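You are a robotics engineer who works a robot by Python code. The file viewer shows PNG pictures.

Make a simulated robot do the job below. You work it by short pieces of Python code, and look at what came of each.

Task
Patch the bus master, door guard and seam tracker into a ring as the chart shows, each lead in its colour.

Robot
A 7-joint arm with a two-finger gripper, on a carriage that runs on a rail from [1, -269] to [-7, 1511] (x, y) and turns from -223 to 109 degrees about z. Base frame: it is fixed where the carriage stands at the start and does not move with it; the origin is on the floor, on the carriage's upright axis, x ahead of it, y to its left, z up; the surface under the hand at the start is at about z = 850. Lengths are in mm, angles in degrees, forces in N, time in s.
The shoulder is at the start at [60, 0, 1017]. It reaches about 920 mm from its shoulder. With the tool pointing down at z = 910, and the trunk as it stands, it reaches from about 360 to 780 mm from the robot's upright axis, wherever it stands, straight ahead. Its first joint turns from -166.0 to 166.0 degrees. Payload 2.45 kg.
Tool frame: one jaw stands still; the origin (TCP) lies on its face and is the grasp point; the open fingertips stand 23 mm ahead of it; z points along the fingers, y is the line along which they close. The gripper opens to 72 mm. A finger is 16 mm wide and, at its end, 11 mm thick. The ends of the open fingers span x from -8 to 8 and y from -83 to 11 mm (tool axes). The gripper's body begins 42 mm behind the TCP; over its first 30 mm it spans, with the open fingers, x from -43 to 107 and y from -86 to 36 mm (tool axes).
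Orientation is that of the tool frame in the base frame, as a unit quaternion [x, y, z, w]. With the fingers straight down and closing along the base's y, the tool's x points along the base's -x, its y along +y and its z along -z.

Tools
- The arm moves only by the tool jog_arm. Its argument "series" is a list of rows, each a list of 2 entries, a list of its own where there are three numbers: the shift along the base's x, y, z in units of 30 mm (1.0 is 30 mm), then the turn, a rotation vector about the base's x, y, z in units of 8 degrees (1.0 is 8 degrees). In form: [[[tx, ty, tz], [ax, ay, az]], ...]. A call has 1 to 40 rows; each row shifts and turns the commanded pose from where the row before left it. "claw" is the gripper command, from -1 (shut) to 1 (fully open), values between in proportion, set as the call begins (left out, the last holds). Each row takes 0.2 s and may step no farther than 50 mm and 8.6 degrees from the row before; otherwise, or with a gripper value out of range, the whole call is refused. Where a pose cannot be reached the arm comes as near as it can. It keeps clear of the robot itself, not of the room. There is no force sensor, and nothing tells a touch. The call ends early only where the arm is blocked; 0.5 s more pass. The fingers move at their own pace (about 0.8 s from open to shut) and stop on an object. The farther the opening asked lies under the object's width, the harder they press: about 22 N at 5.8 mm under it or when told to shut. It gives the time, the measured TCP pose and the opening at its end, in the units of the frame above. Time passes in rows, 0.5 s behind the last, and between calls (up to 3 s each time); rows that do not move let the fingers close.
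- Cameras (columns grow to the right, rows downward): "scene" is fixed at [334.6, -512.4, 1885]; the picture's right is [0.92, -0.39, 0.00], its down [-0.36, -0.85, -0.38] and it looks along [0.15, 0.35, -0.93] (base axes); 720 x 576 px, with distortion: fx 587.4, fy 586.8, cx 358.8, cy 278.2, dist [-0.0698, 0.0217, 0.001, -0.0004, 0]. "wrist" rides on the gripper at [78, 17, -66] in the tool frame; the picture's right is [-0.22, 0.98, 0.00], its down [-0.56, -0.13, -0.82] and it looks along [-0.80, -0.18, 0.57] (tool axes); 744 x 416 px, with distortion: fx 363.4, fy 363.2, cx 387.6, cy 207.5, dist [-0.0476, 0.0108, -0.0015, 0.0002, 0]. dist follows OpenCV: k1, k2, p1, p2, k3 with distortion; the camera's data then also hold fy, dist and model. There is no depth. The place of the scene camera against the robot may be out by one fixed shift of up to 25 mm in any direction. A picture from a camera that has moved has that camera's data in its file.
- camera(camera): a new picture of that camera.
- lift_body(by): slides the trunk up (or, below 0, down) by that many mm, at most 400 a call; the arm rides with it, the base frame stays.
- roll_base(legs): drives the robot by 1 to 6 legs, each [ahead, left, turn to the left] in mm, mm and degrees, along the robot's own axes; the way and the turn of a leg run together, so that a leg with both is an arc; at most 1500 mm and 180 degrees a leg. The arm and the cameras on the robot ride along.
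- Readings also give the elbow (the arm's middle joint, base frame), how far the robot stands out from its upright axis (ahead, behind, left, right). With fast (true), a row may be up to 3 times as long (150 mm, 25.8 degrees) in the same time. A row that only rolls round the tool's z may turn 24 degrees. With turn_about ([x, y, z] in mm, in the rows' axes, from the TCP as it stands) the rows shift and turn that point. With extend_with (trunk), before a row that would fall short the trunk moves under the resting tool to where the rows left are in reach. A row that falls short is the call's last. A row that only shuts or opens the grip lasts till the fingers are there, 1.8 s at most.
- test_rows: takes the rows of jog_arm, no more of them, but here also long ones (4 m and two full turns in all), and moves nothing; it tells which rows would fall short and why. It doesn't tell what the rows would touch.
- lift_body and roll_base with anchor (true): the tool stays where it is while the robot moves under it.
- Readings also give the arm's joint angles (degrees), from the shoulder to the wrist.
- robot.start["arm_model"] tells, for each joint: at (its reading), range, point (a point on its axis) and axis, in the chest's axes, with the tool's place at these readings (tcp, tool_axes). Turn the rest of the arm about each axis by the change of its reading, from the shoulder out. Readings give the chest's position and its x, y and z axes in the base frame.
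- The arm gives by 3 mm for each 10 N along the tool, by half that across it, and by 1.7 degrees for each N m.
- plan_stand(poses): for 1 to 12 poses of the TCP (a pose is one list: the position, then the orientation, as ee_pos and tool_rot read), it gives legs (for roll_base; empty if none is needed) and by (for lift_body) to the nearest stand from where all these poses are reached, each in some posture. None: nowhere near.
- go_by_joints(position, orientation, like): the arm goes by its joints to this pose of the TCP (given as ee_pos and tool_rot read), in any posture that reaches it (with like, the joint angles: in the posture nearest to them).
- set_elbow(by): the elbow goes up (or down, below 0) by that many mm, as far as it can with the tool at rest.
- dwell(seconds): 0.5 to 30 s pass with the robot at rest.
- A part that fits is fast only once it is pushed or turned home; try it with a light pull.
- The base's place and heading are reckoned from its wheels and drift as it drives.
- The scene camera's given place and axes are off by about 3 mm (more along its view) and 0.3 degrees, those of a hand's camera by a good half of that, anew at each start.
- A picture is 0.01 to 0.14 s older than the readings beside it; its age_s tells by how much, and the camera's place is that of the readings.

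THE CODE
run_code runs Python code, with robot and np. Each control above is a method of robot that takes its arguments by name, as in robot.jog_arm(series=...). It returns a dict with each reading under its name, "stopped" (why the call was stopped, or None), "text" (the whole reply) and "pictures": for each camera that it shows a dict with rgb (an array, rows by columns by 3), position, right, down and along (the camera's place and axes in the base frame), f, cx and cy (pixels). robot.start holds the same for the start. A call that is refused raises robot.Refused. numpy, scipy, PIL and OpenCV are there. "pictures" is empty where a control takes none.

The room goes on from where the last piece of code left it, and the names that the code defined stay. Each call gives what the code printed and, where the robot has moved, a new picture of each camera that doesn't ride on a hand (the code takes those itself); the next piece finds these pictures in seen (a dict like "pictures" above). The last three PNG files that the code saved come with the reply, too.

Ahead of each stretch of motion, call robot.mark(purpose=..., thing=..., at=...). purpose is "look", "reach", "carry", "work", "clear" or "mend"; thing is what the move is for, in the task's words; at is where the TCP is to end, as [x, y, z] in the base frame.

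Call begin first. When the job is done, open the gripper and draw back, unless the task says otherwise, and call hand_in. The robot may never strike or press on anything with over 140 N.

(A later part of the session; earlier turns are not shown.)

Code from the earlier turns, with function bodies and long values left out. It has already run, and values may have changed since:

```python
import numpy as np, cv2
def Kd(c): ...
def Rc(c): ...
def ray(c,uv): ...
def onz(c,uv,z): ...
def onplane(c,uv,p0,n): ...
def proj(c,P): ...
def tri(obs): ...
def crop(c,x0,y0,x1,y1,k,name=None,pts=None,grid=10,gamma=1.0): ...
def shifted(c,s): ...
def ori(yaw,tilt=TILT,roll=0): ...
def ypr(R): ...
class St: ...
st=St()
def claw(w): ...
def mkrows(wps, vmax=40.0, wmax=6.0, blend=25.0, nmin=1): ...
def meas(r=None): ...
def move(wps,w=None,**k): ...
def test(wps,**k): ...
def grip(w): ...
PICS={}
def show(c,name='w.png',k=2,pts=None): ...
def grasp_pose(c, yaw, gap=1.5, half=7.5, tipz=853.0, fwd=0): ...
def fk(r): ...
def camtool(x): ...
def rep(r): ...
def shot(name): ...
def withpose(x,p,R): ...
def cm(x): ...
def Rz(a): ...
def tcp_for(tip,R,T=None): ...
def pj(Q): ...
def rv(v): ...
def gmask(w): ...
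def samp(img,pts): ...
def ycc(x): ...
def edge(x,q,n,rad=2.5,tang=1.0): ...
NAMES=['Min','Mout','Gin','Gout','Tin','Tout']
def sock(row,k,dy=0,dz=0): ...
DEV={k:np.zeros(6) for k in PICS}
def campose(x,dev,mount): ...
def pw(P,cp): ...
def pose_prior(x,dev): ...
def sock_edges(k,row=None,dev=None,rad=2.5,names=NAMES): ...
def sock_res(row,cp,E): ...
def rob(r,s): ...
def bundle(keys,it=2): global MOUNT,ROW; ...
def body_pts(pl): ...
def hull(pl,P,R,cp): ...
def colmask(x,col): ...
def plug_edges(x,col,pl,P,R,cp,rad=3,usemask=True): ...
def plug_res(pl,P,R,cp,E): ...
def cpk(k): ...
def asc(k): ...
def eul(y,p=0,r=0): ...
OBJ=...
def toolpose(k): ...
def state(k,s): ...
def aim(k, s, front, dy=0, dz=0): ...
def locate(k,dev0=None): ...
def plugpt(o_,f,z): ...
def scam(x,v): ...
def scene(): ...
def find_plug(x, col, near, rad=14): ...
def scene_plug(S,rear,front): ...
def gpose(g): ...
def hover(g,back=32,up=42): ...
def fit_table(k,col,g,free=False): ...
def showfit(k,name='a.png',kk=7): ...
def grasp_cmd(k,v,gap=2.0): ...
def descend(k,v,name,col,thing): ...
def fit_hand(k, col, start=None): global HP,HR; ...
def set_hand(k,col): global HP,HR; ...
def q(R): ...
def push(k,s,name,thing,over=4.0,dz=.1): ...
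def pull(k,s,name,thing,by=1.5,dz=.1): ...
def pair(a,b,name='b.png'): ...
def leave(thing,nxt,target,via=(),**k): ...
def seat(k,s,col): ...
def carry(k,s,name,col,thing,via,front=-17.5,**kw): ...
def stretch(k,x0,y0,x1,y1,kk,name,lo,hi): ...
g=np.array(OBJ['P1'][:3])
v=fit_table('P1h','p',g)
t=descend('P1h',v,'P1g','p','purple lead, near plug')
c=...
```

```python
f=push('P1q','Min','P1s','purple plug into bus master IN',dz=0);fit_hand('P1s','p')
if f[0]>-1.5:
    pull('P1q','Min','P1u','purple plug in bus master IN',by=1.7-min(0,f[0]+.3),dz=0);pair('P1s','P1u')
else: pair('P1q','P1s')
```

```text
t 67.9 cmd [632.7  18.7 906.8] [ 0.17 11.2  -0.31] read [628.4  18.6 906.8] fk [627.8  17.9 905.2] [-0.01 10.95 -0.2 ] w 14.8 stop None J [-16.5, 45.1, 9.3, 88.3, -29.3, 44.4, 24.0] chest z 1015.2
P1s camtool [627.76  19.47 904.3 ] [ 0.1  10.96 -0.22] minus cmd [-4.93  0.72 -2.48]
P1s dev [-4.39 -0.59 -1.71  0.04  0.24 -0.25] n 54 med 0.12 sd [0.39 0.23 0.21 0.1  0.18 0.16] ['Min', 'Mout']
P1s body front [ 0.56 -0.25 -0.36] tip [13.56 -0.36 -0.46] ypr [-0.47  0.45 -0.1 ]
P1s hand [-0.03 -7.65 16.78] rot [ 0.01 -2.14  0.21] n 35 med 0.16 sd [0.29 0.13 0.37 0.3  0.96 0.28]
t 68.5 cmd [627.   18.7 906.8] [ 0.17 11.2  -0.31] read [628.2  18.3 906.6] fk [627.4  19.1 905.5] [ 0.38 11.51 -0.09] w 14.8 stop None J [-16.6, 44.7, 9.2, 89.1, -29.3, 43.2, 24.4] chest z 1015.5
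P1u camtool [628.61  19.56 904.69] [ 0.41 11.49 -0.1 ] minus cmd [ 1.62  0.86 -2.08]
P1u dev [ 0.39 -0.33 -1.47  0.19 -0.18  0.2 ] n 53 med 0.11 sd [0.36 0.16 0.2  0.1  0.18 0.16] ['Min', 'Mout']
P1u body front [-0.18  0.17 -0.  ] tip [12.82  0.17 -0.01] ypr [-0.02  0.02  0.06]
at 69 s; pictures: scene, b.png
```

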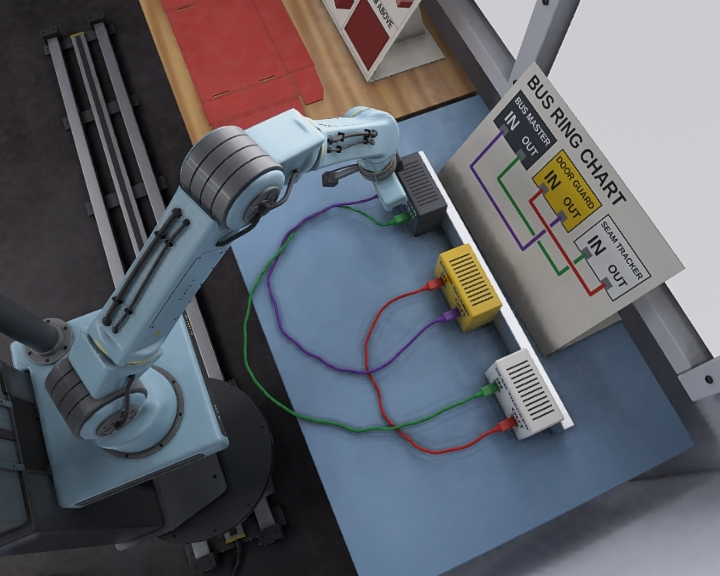

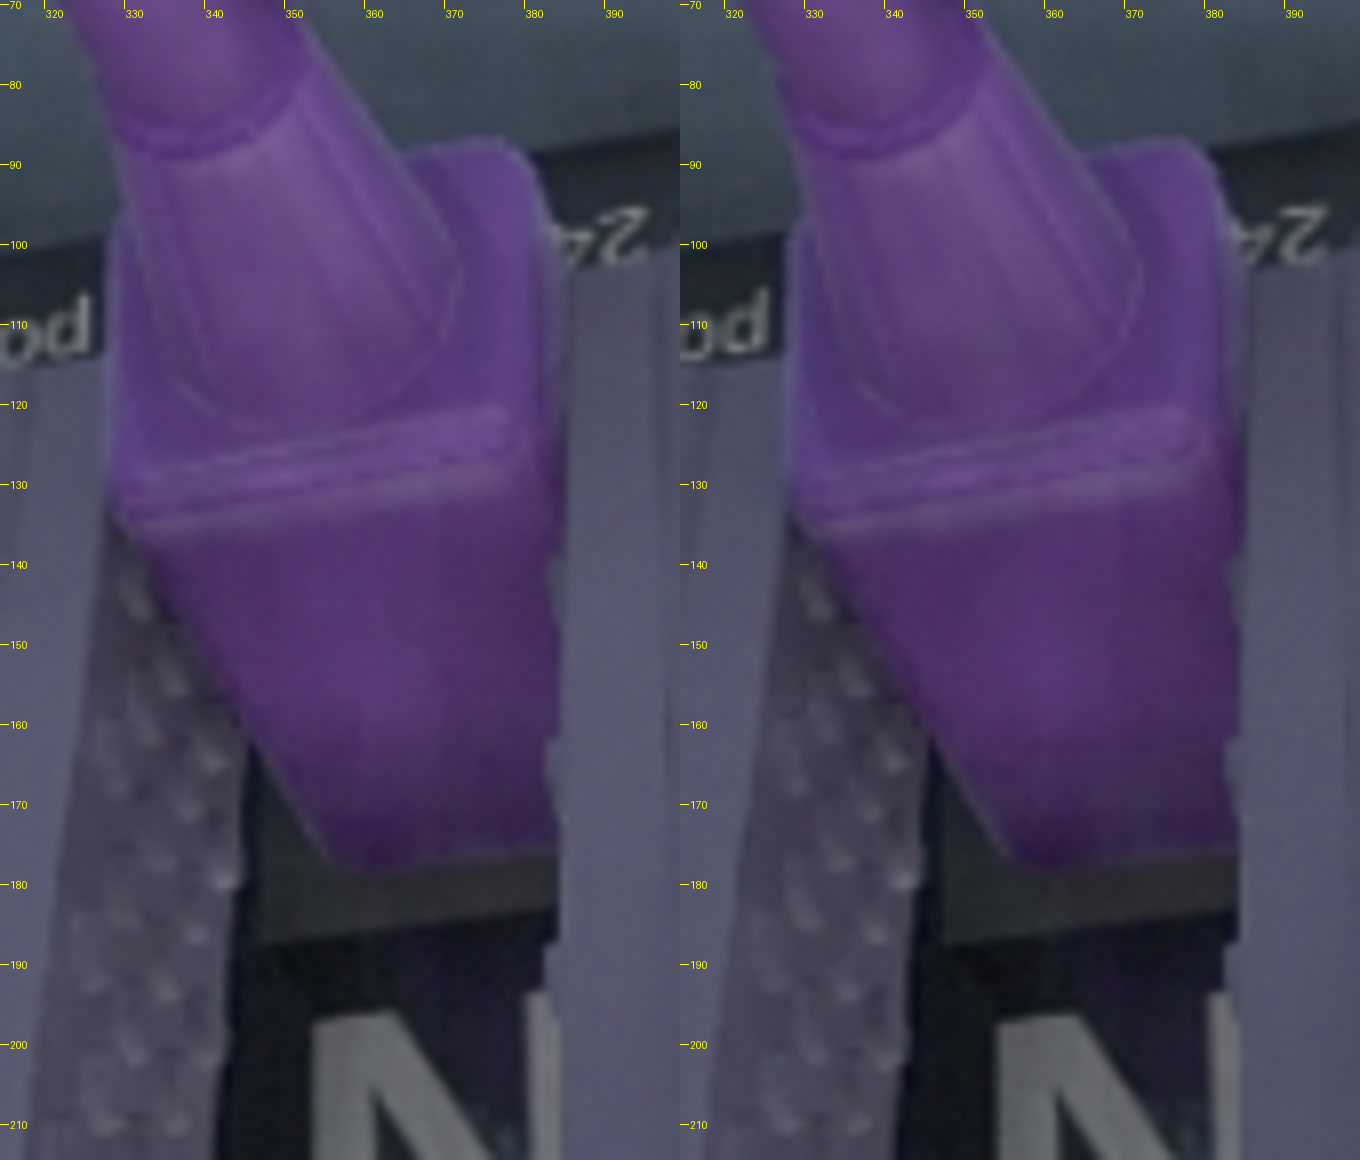

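```python
end=np.array([500,20,1010.])
robot.mark(purpose='clear',thing='purple plug in bus master IN',at=end.tolist())
grip(32)
move([(st.p+[-9,1.5,36],st.R),(end,ori(-6))],w=None,vmax=40,blend=16)
c=shot('end');c['w']=32;locate('end',np.array([-1,-.8,-.8,0,-.1,.1]));show(c)
for s,col in zip(NAMES,'pgrpgr'):
    try: seat('end',s,col)
    except Exception as e: print(s,'n/a',e)
S=scene();crop(S,360,140,580,460,5,'a.png',grid=20,gamma=.8)
```

```text
t 69.3 cmd [627.   18.7 906.8] [ 0.17 11.2  -0.31] read [626.6  17.1 907.4] fk [626.5  18.8 905.8] [ 0.52 11.59 -0.08] w 31.9 stop None J [-16.6, 44.6, 9.2, 89.3, -29.3, 43.0, 24.4] chest z 1015.5
t 71.2 cmd [ 500.   20. 1010.] [-6. 12.  0.] read [ 499.6   18.9 1008.5] fk [ 498.6   19.2 1008.2] [-5.96 12.2  -0.24] w 31.9 stop None J [-23.5, 22.8, 7.3, 109.6, -28.0, 45.4, 35.8] chest z 1015.5
end camtool [ 499.51   19.47 1008.65] [-5.87 12.27 -0.22] minus cmd [-0.49 -0.53 -1.35]
end dev [-0.97 -0.71 -1.08 -0.22 -0.02  0.1 ] n 89 med 0.07 sd [0.46 0.16 0.46 0.04 0.15 0.04] ['Gin', 'Gout', 'Min', 'Mout', 'Tin', 'Tout']
end Min seat (front, y, z; turn) [ 0.26 -0.06  0.01  0.06  0.3   0.61] n 18 sd 0.8
end Mout seat (front, y, z; turn) [-0.04  0.07 -0.02  0.14  0.13 -0.34] n 35 sd 0.68
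end Gin seat (front, y, z; turn) [ 0.04 -0.01  0.    0.04  0.53 -0.02] n 40 sd 0.48
end Gout seat (front, y, z; turn) [-0.29 -0.05  0.09 -0.03  0.88  0.44] n 30 sd 0.55
end Tin seat (front, y, z; turn) [ 2.54 -0.03  0.12 -0.21  1.49  0.68] n 38 sd 0.49
end Tout seat (front, y, z; turn) [ 2.4  -0.04  0.12  0.08  1.35  0.52] n 29 sd 0.44
at 71 s; pictures: scene, w.png, a.png
```

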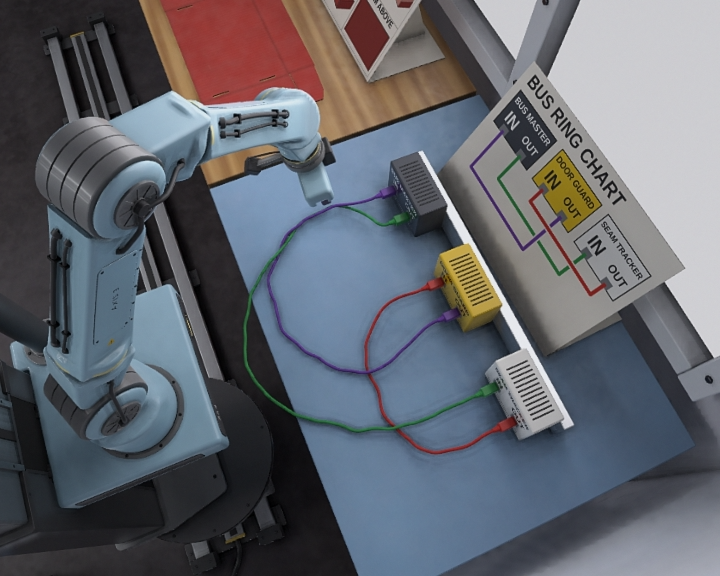

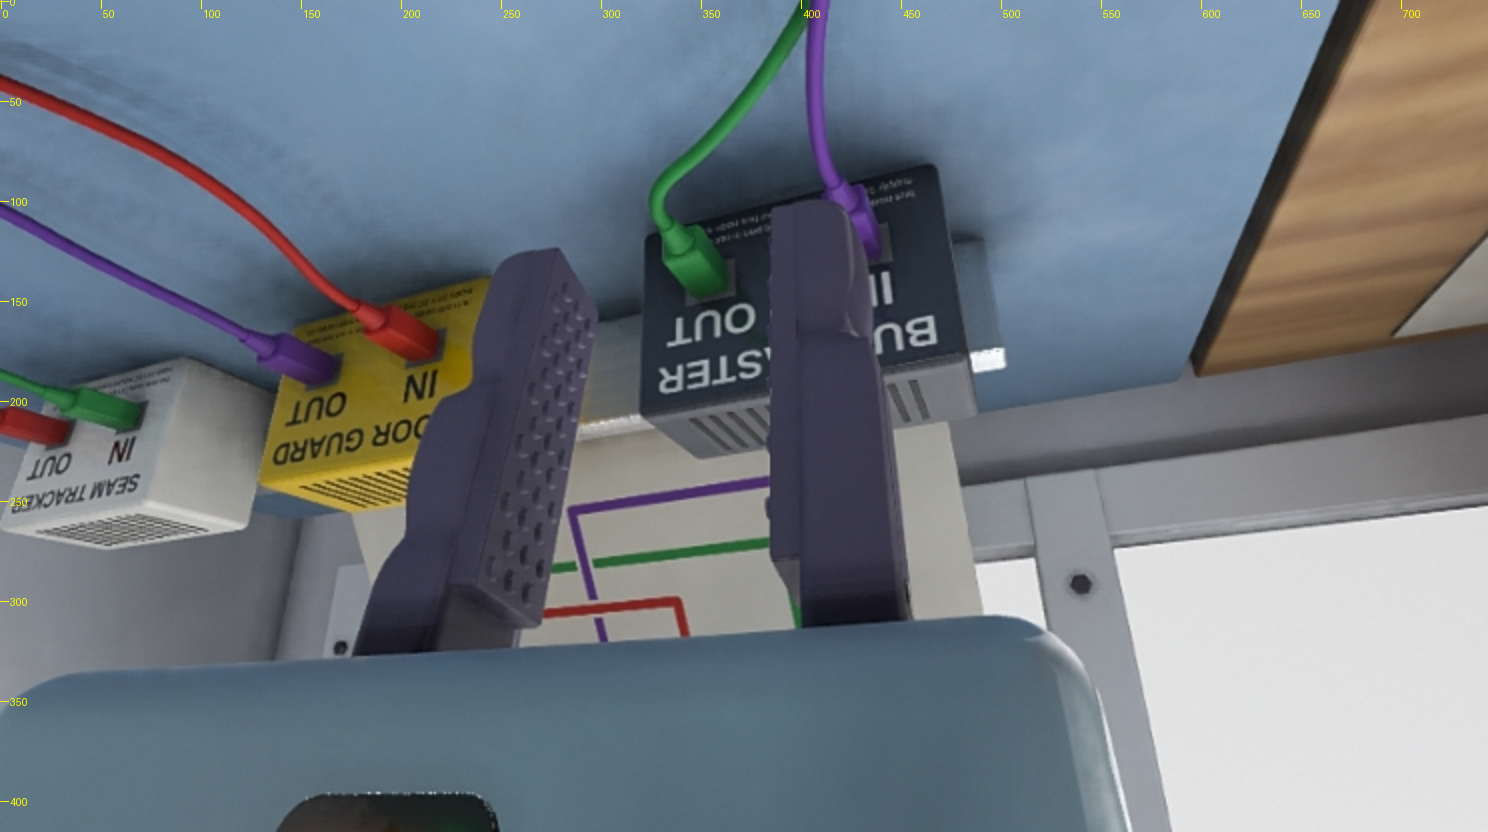

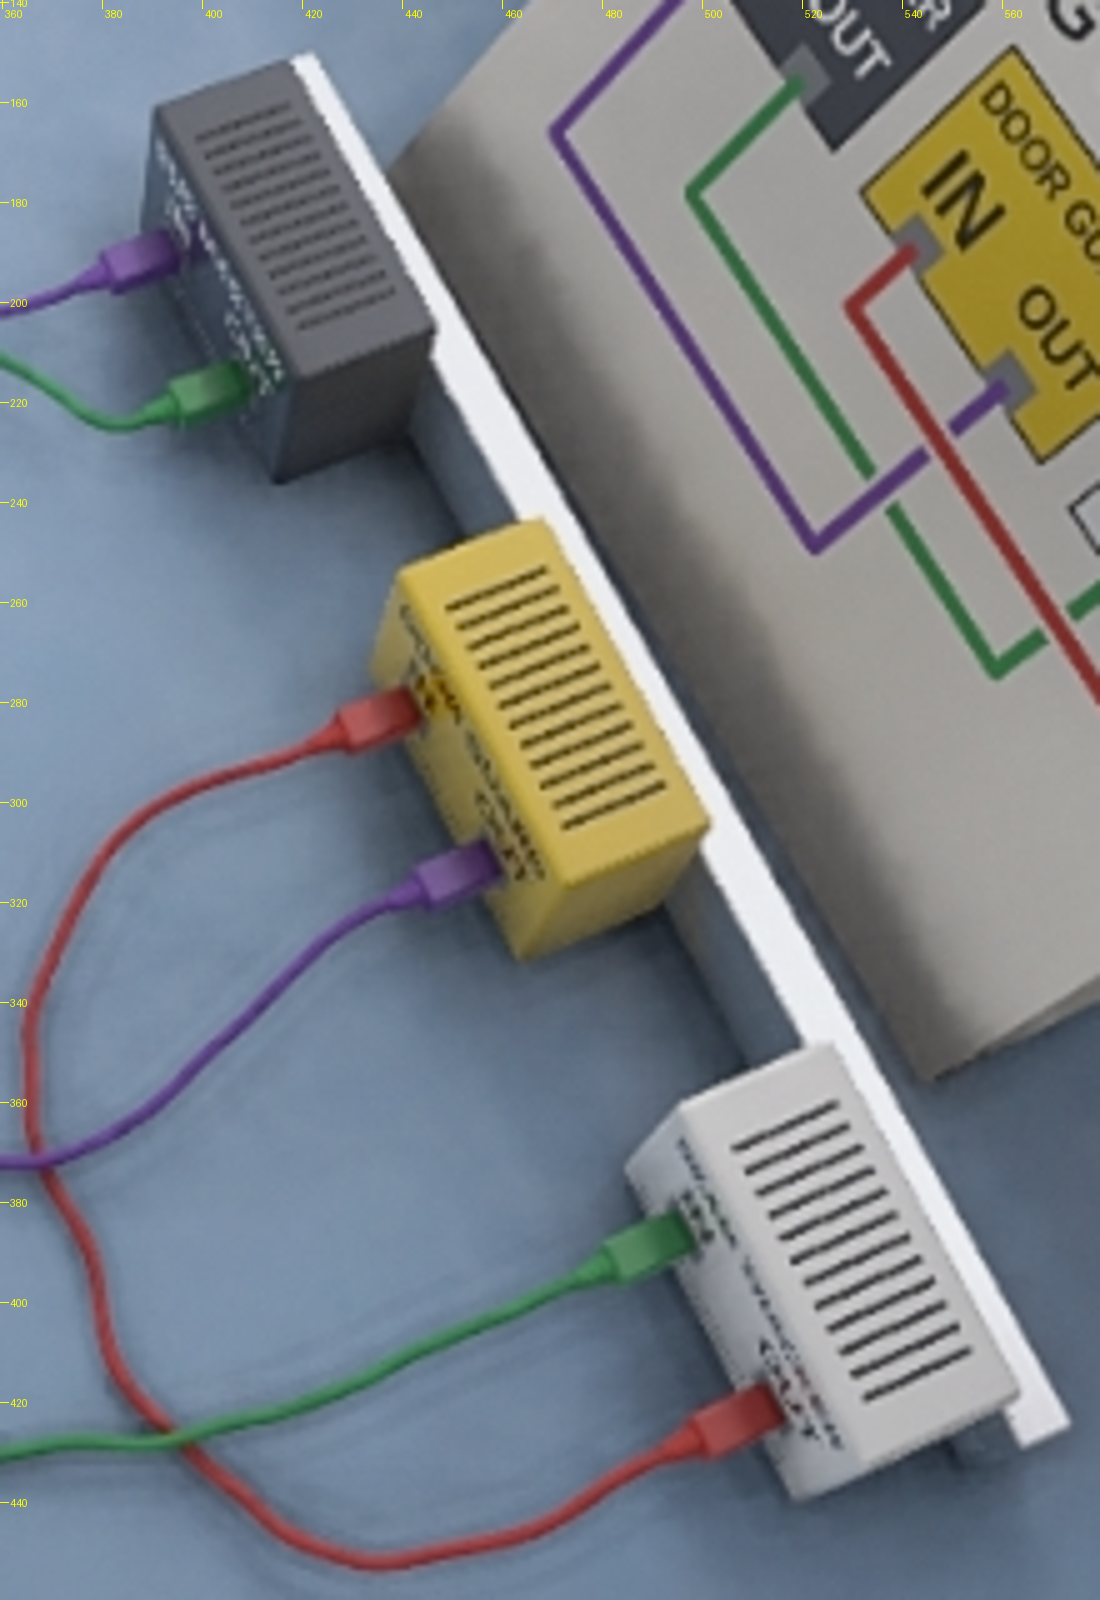

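```python
crop(PICS['end'],0,140,240,260,7,'b.png',grid=20,gamma=.8)
robot.mark(purpose='clear',thing='hand clear of the leads',at=st.p.round(0).tolist())
grip(72)
```

```text
t 72.0 cmd [ 500.   20. 1010.] [-6. 12.  0.] read [ 499.3   19.  1008.7] fk [ 498.5   19.3 1008.2] [-5.96 12.21 -0.23] w 72.0 stop None J [-23.5, 22.8, 7.3, 109.6, -28.0, 45.4, 35.8] chest z 1015.5
at 72 s; pictures: scene, b.png
```

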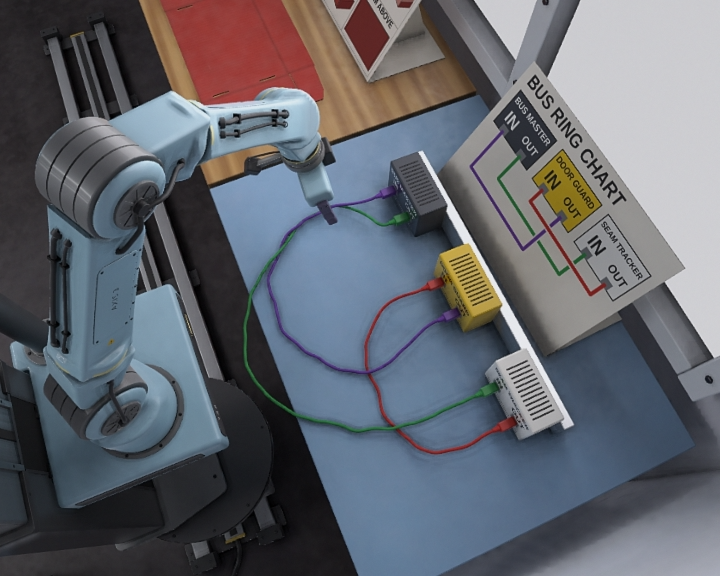

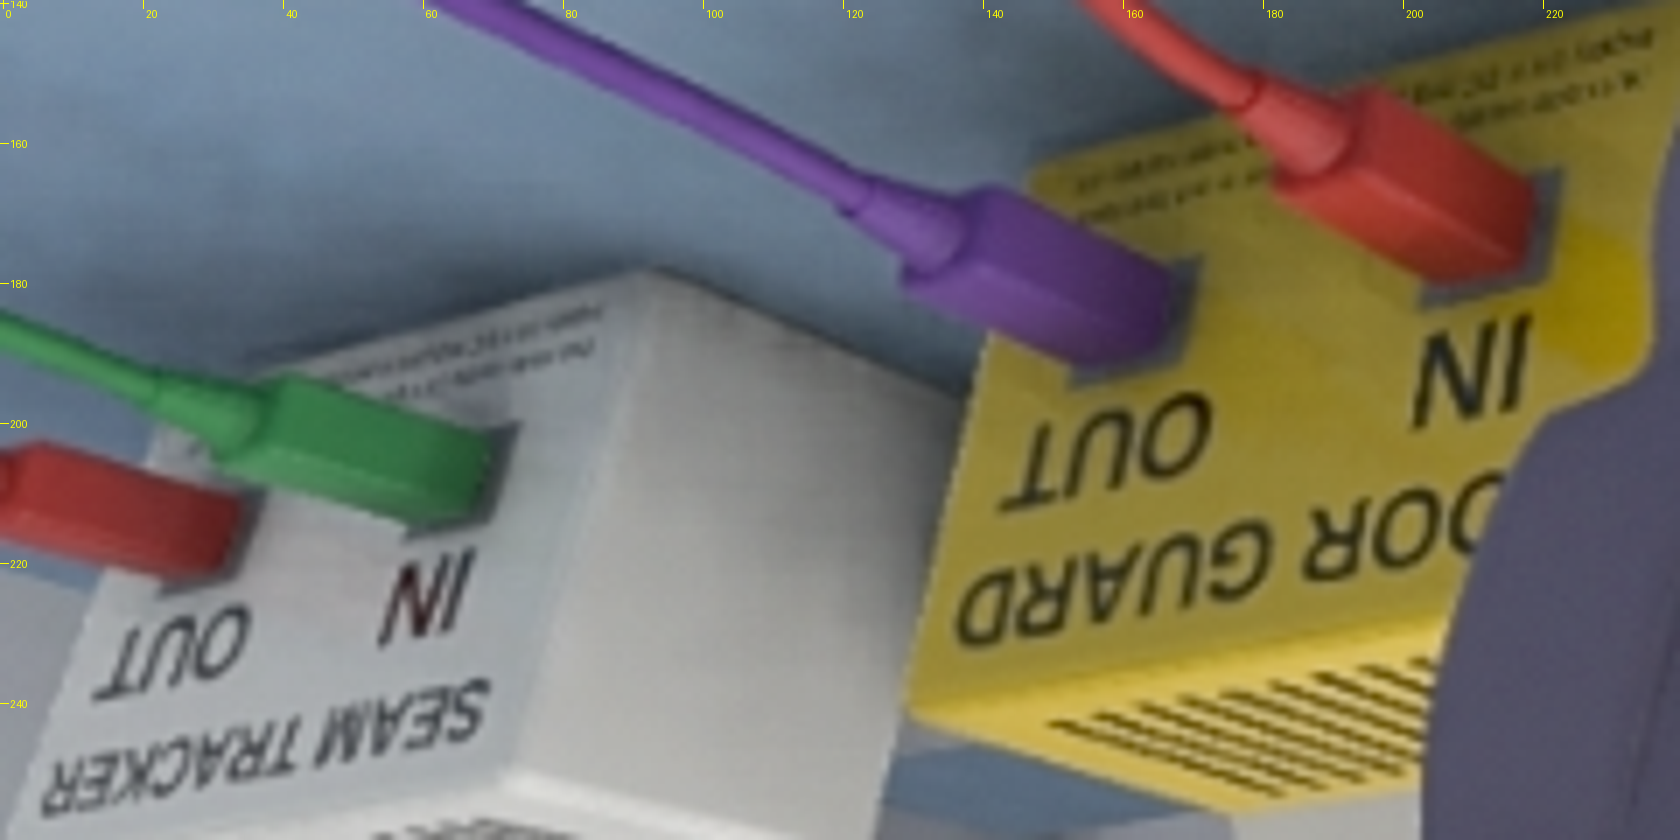

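Request:
hand_in()

```text
Handed in.
```

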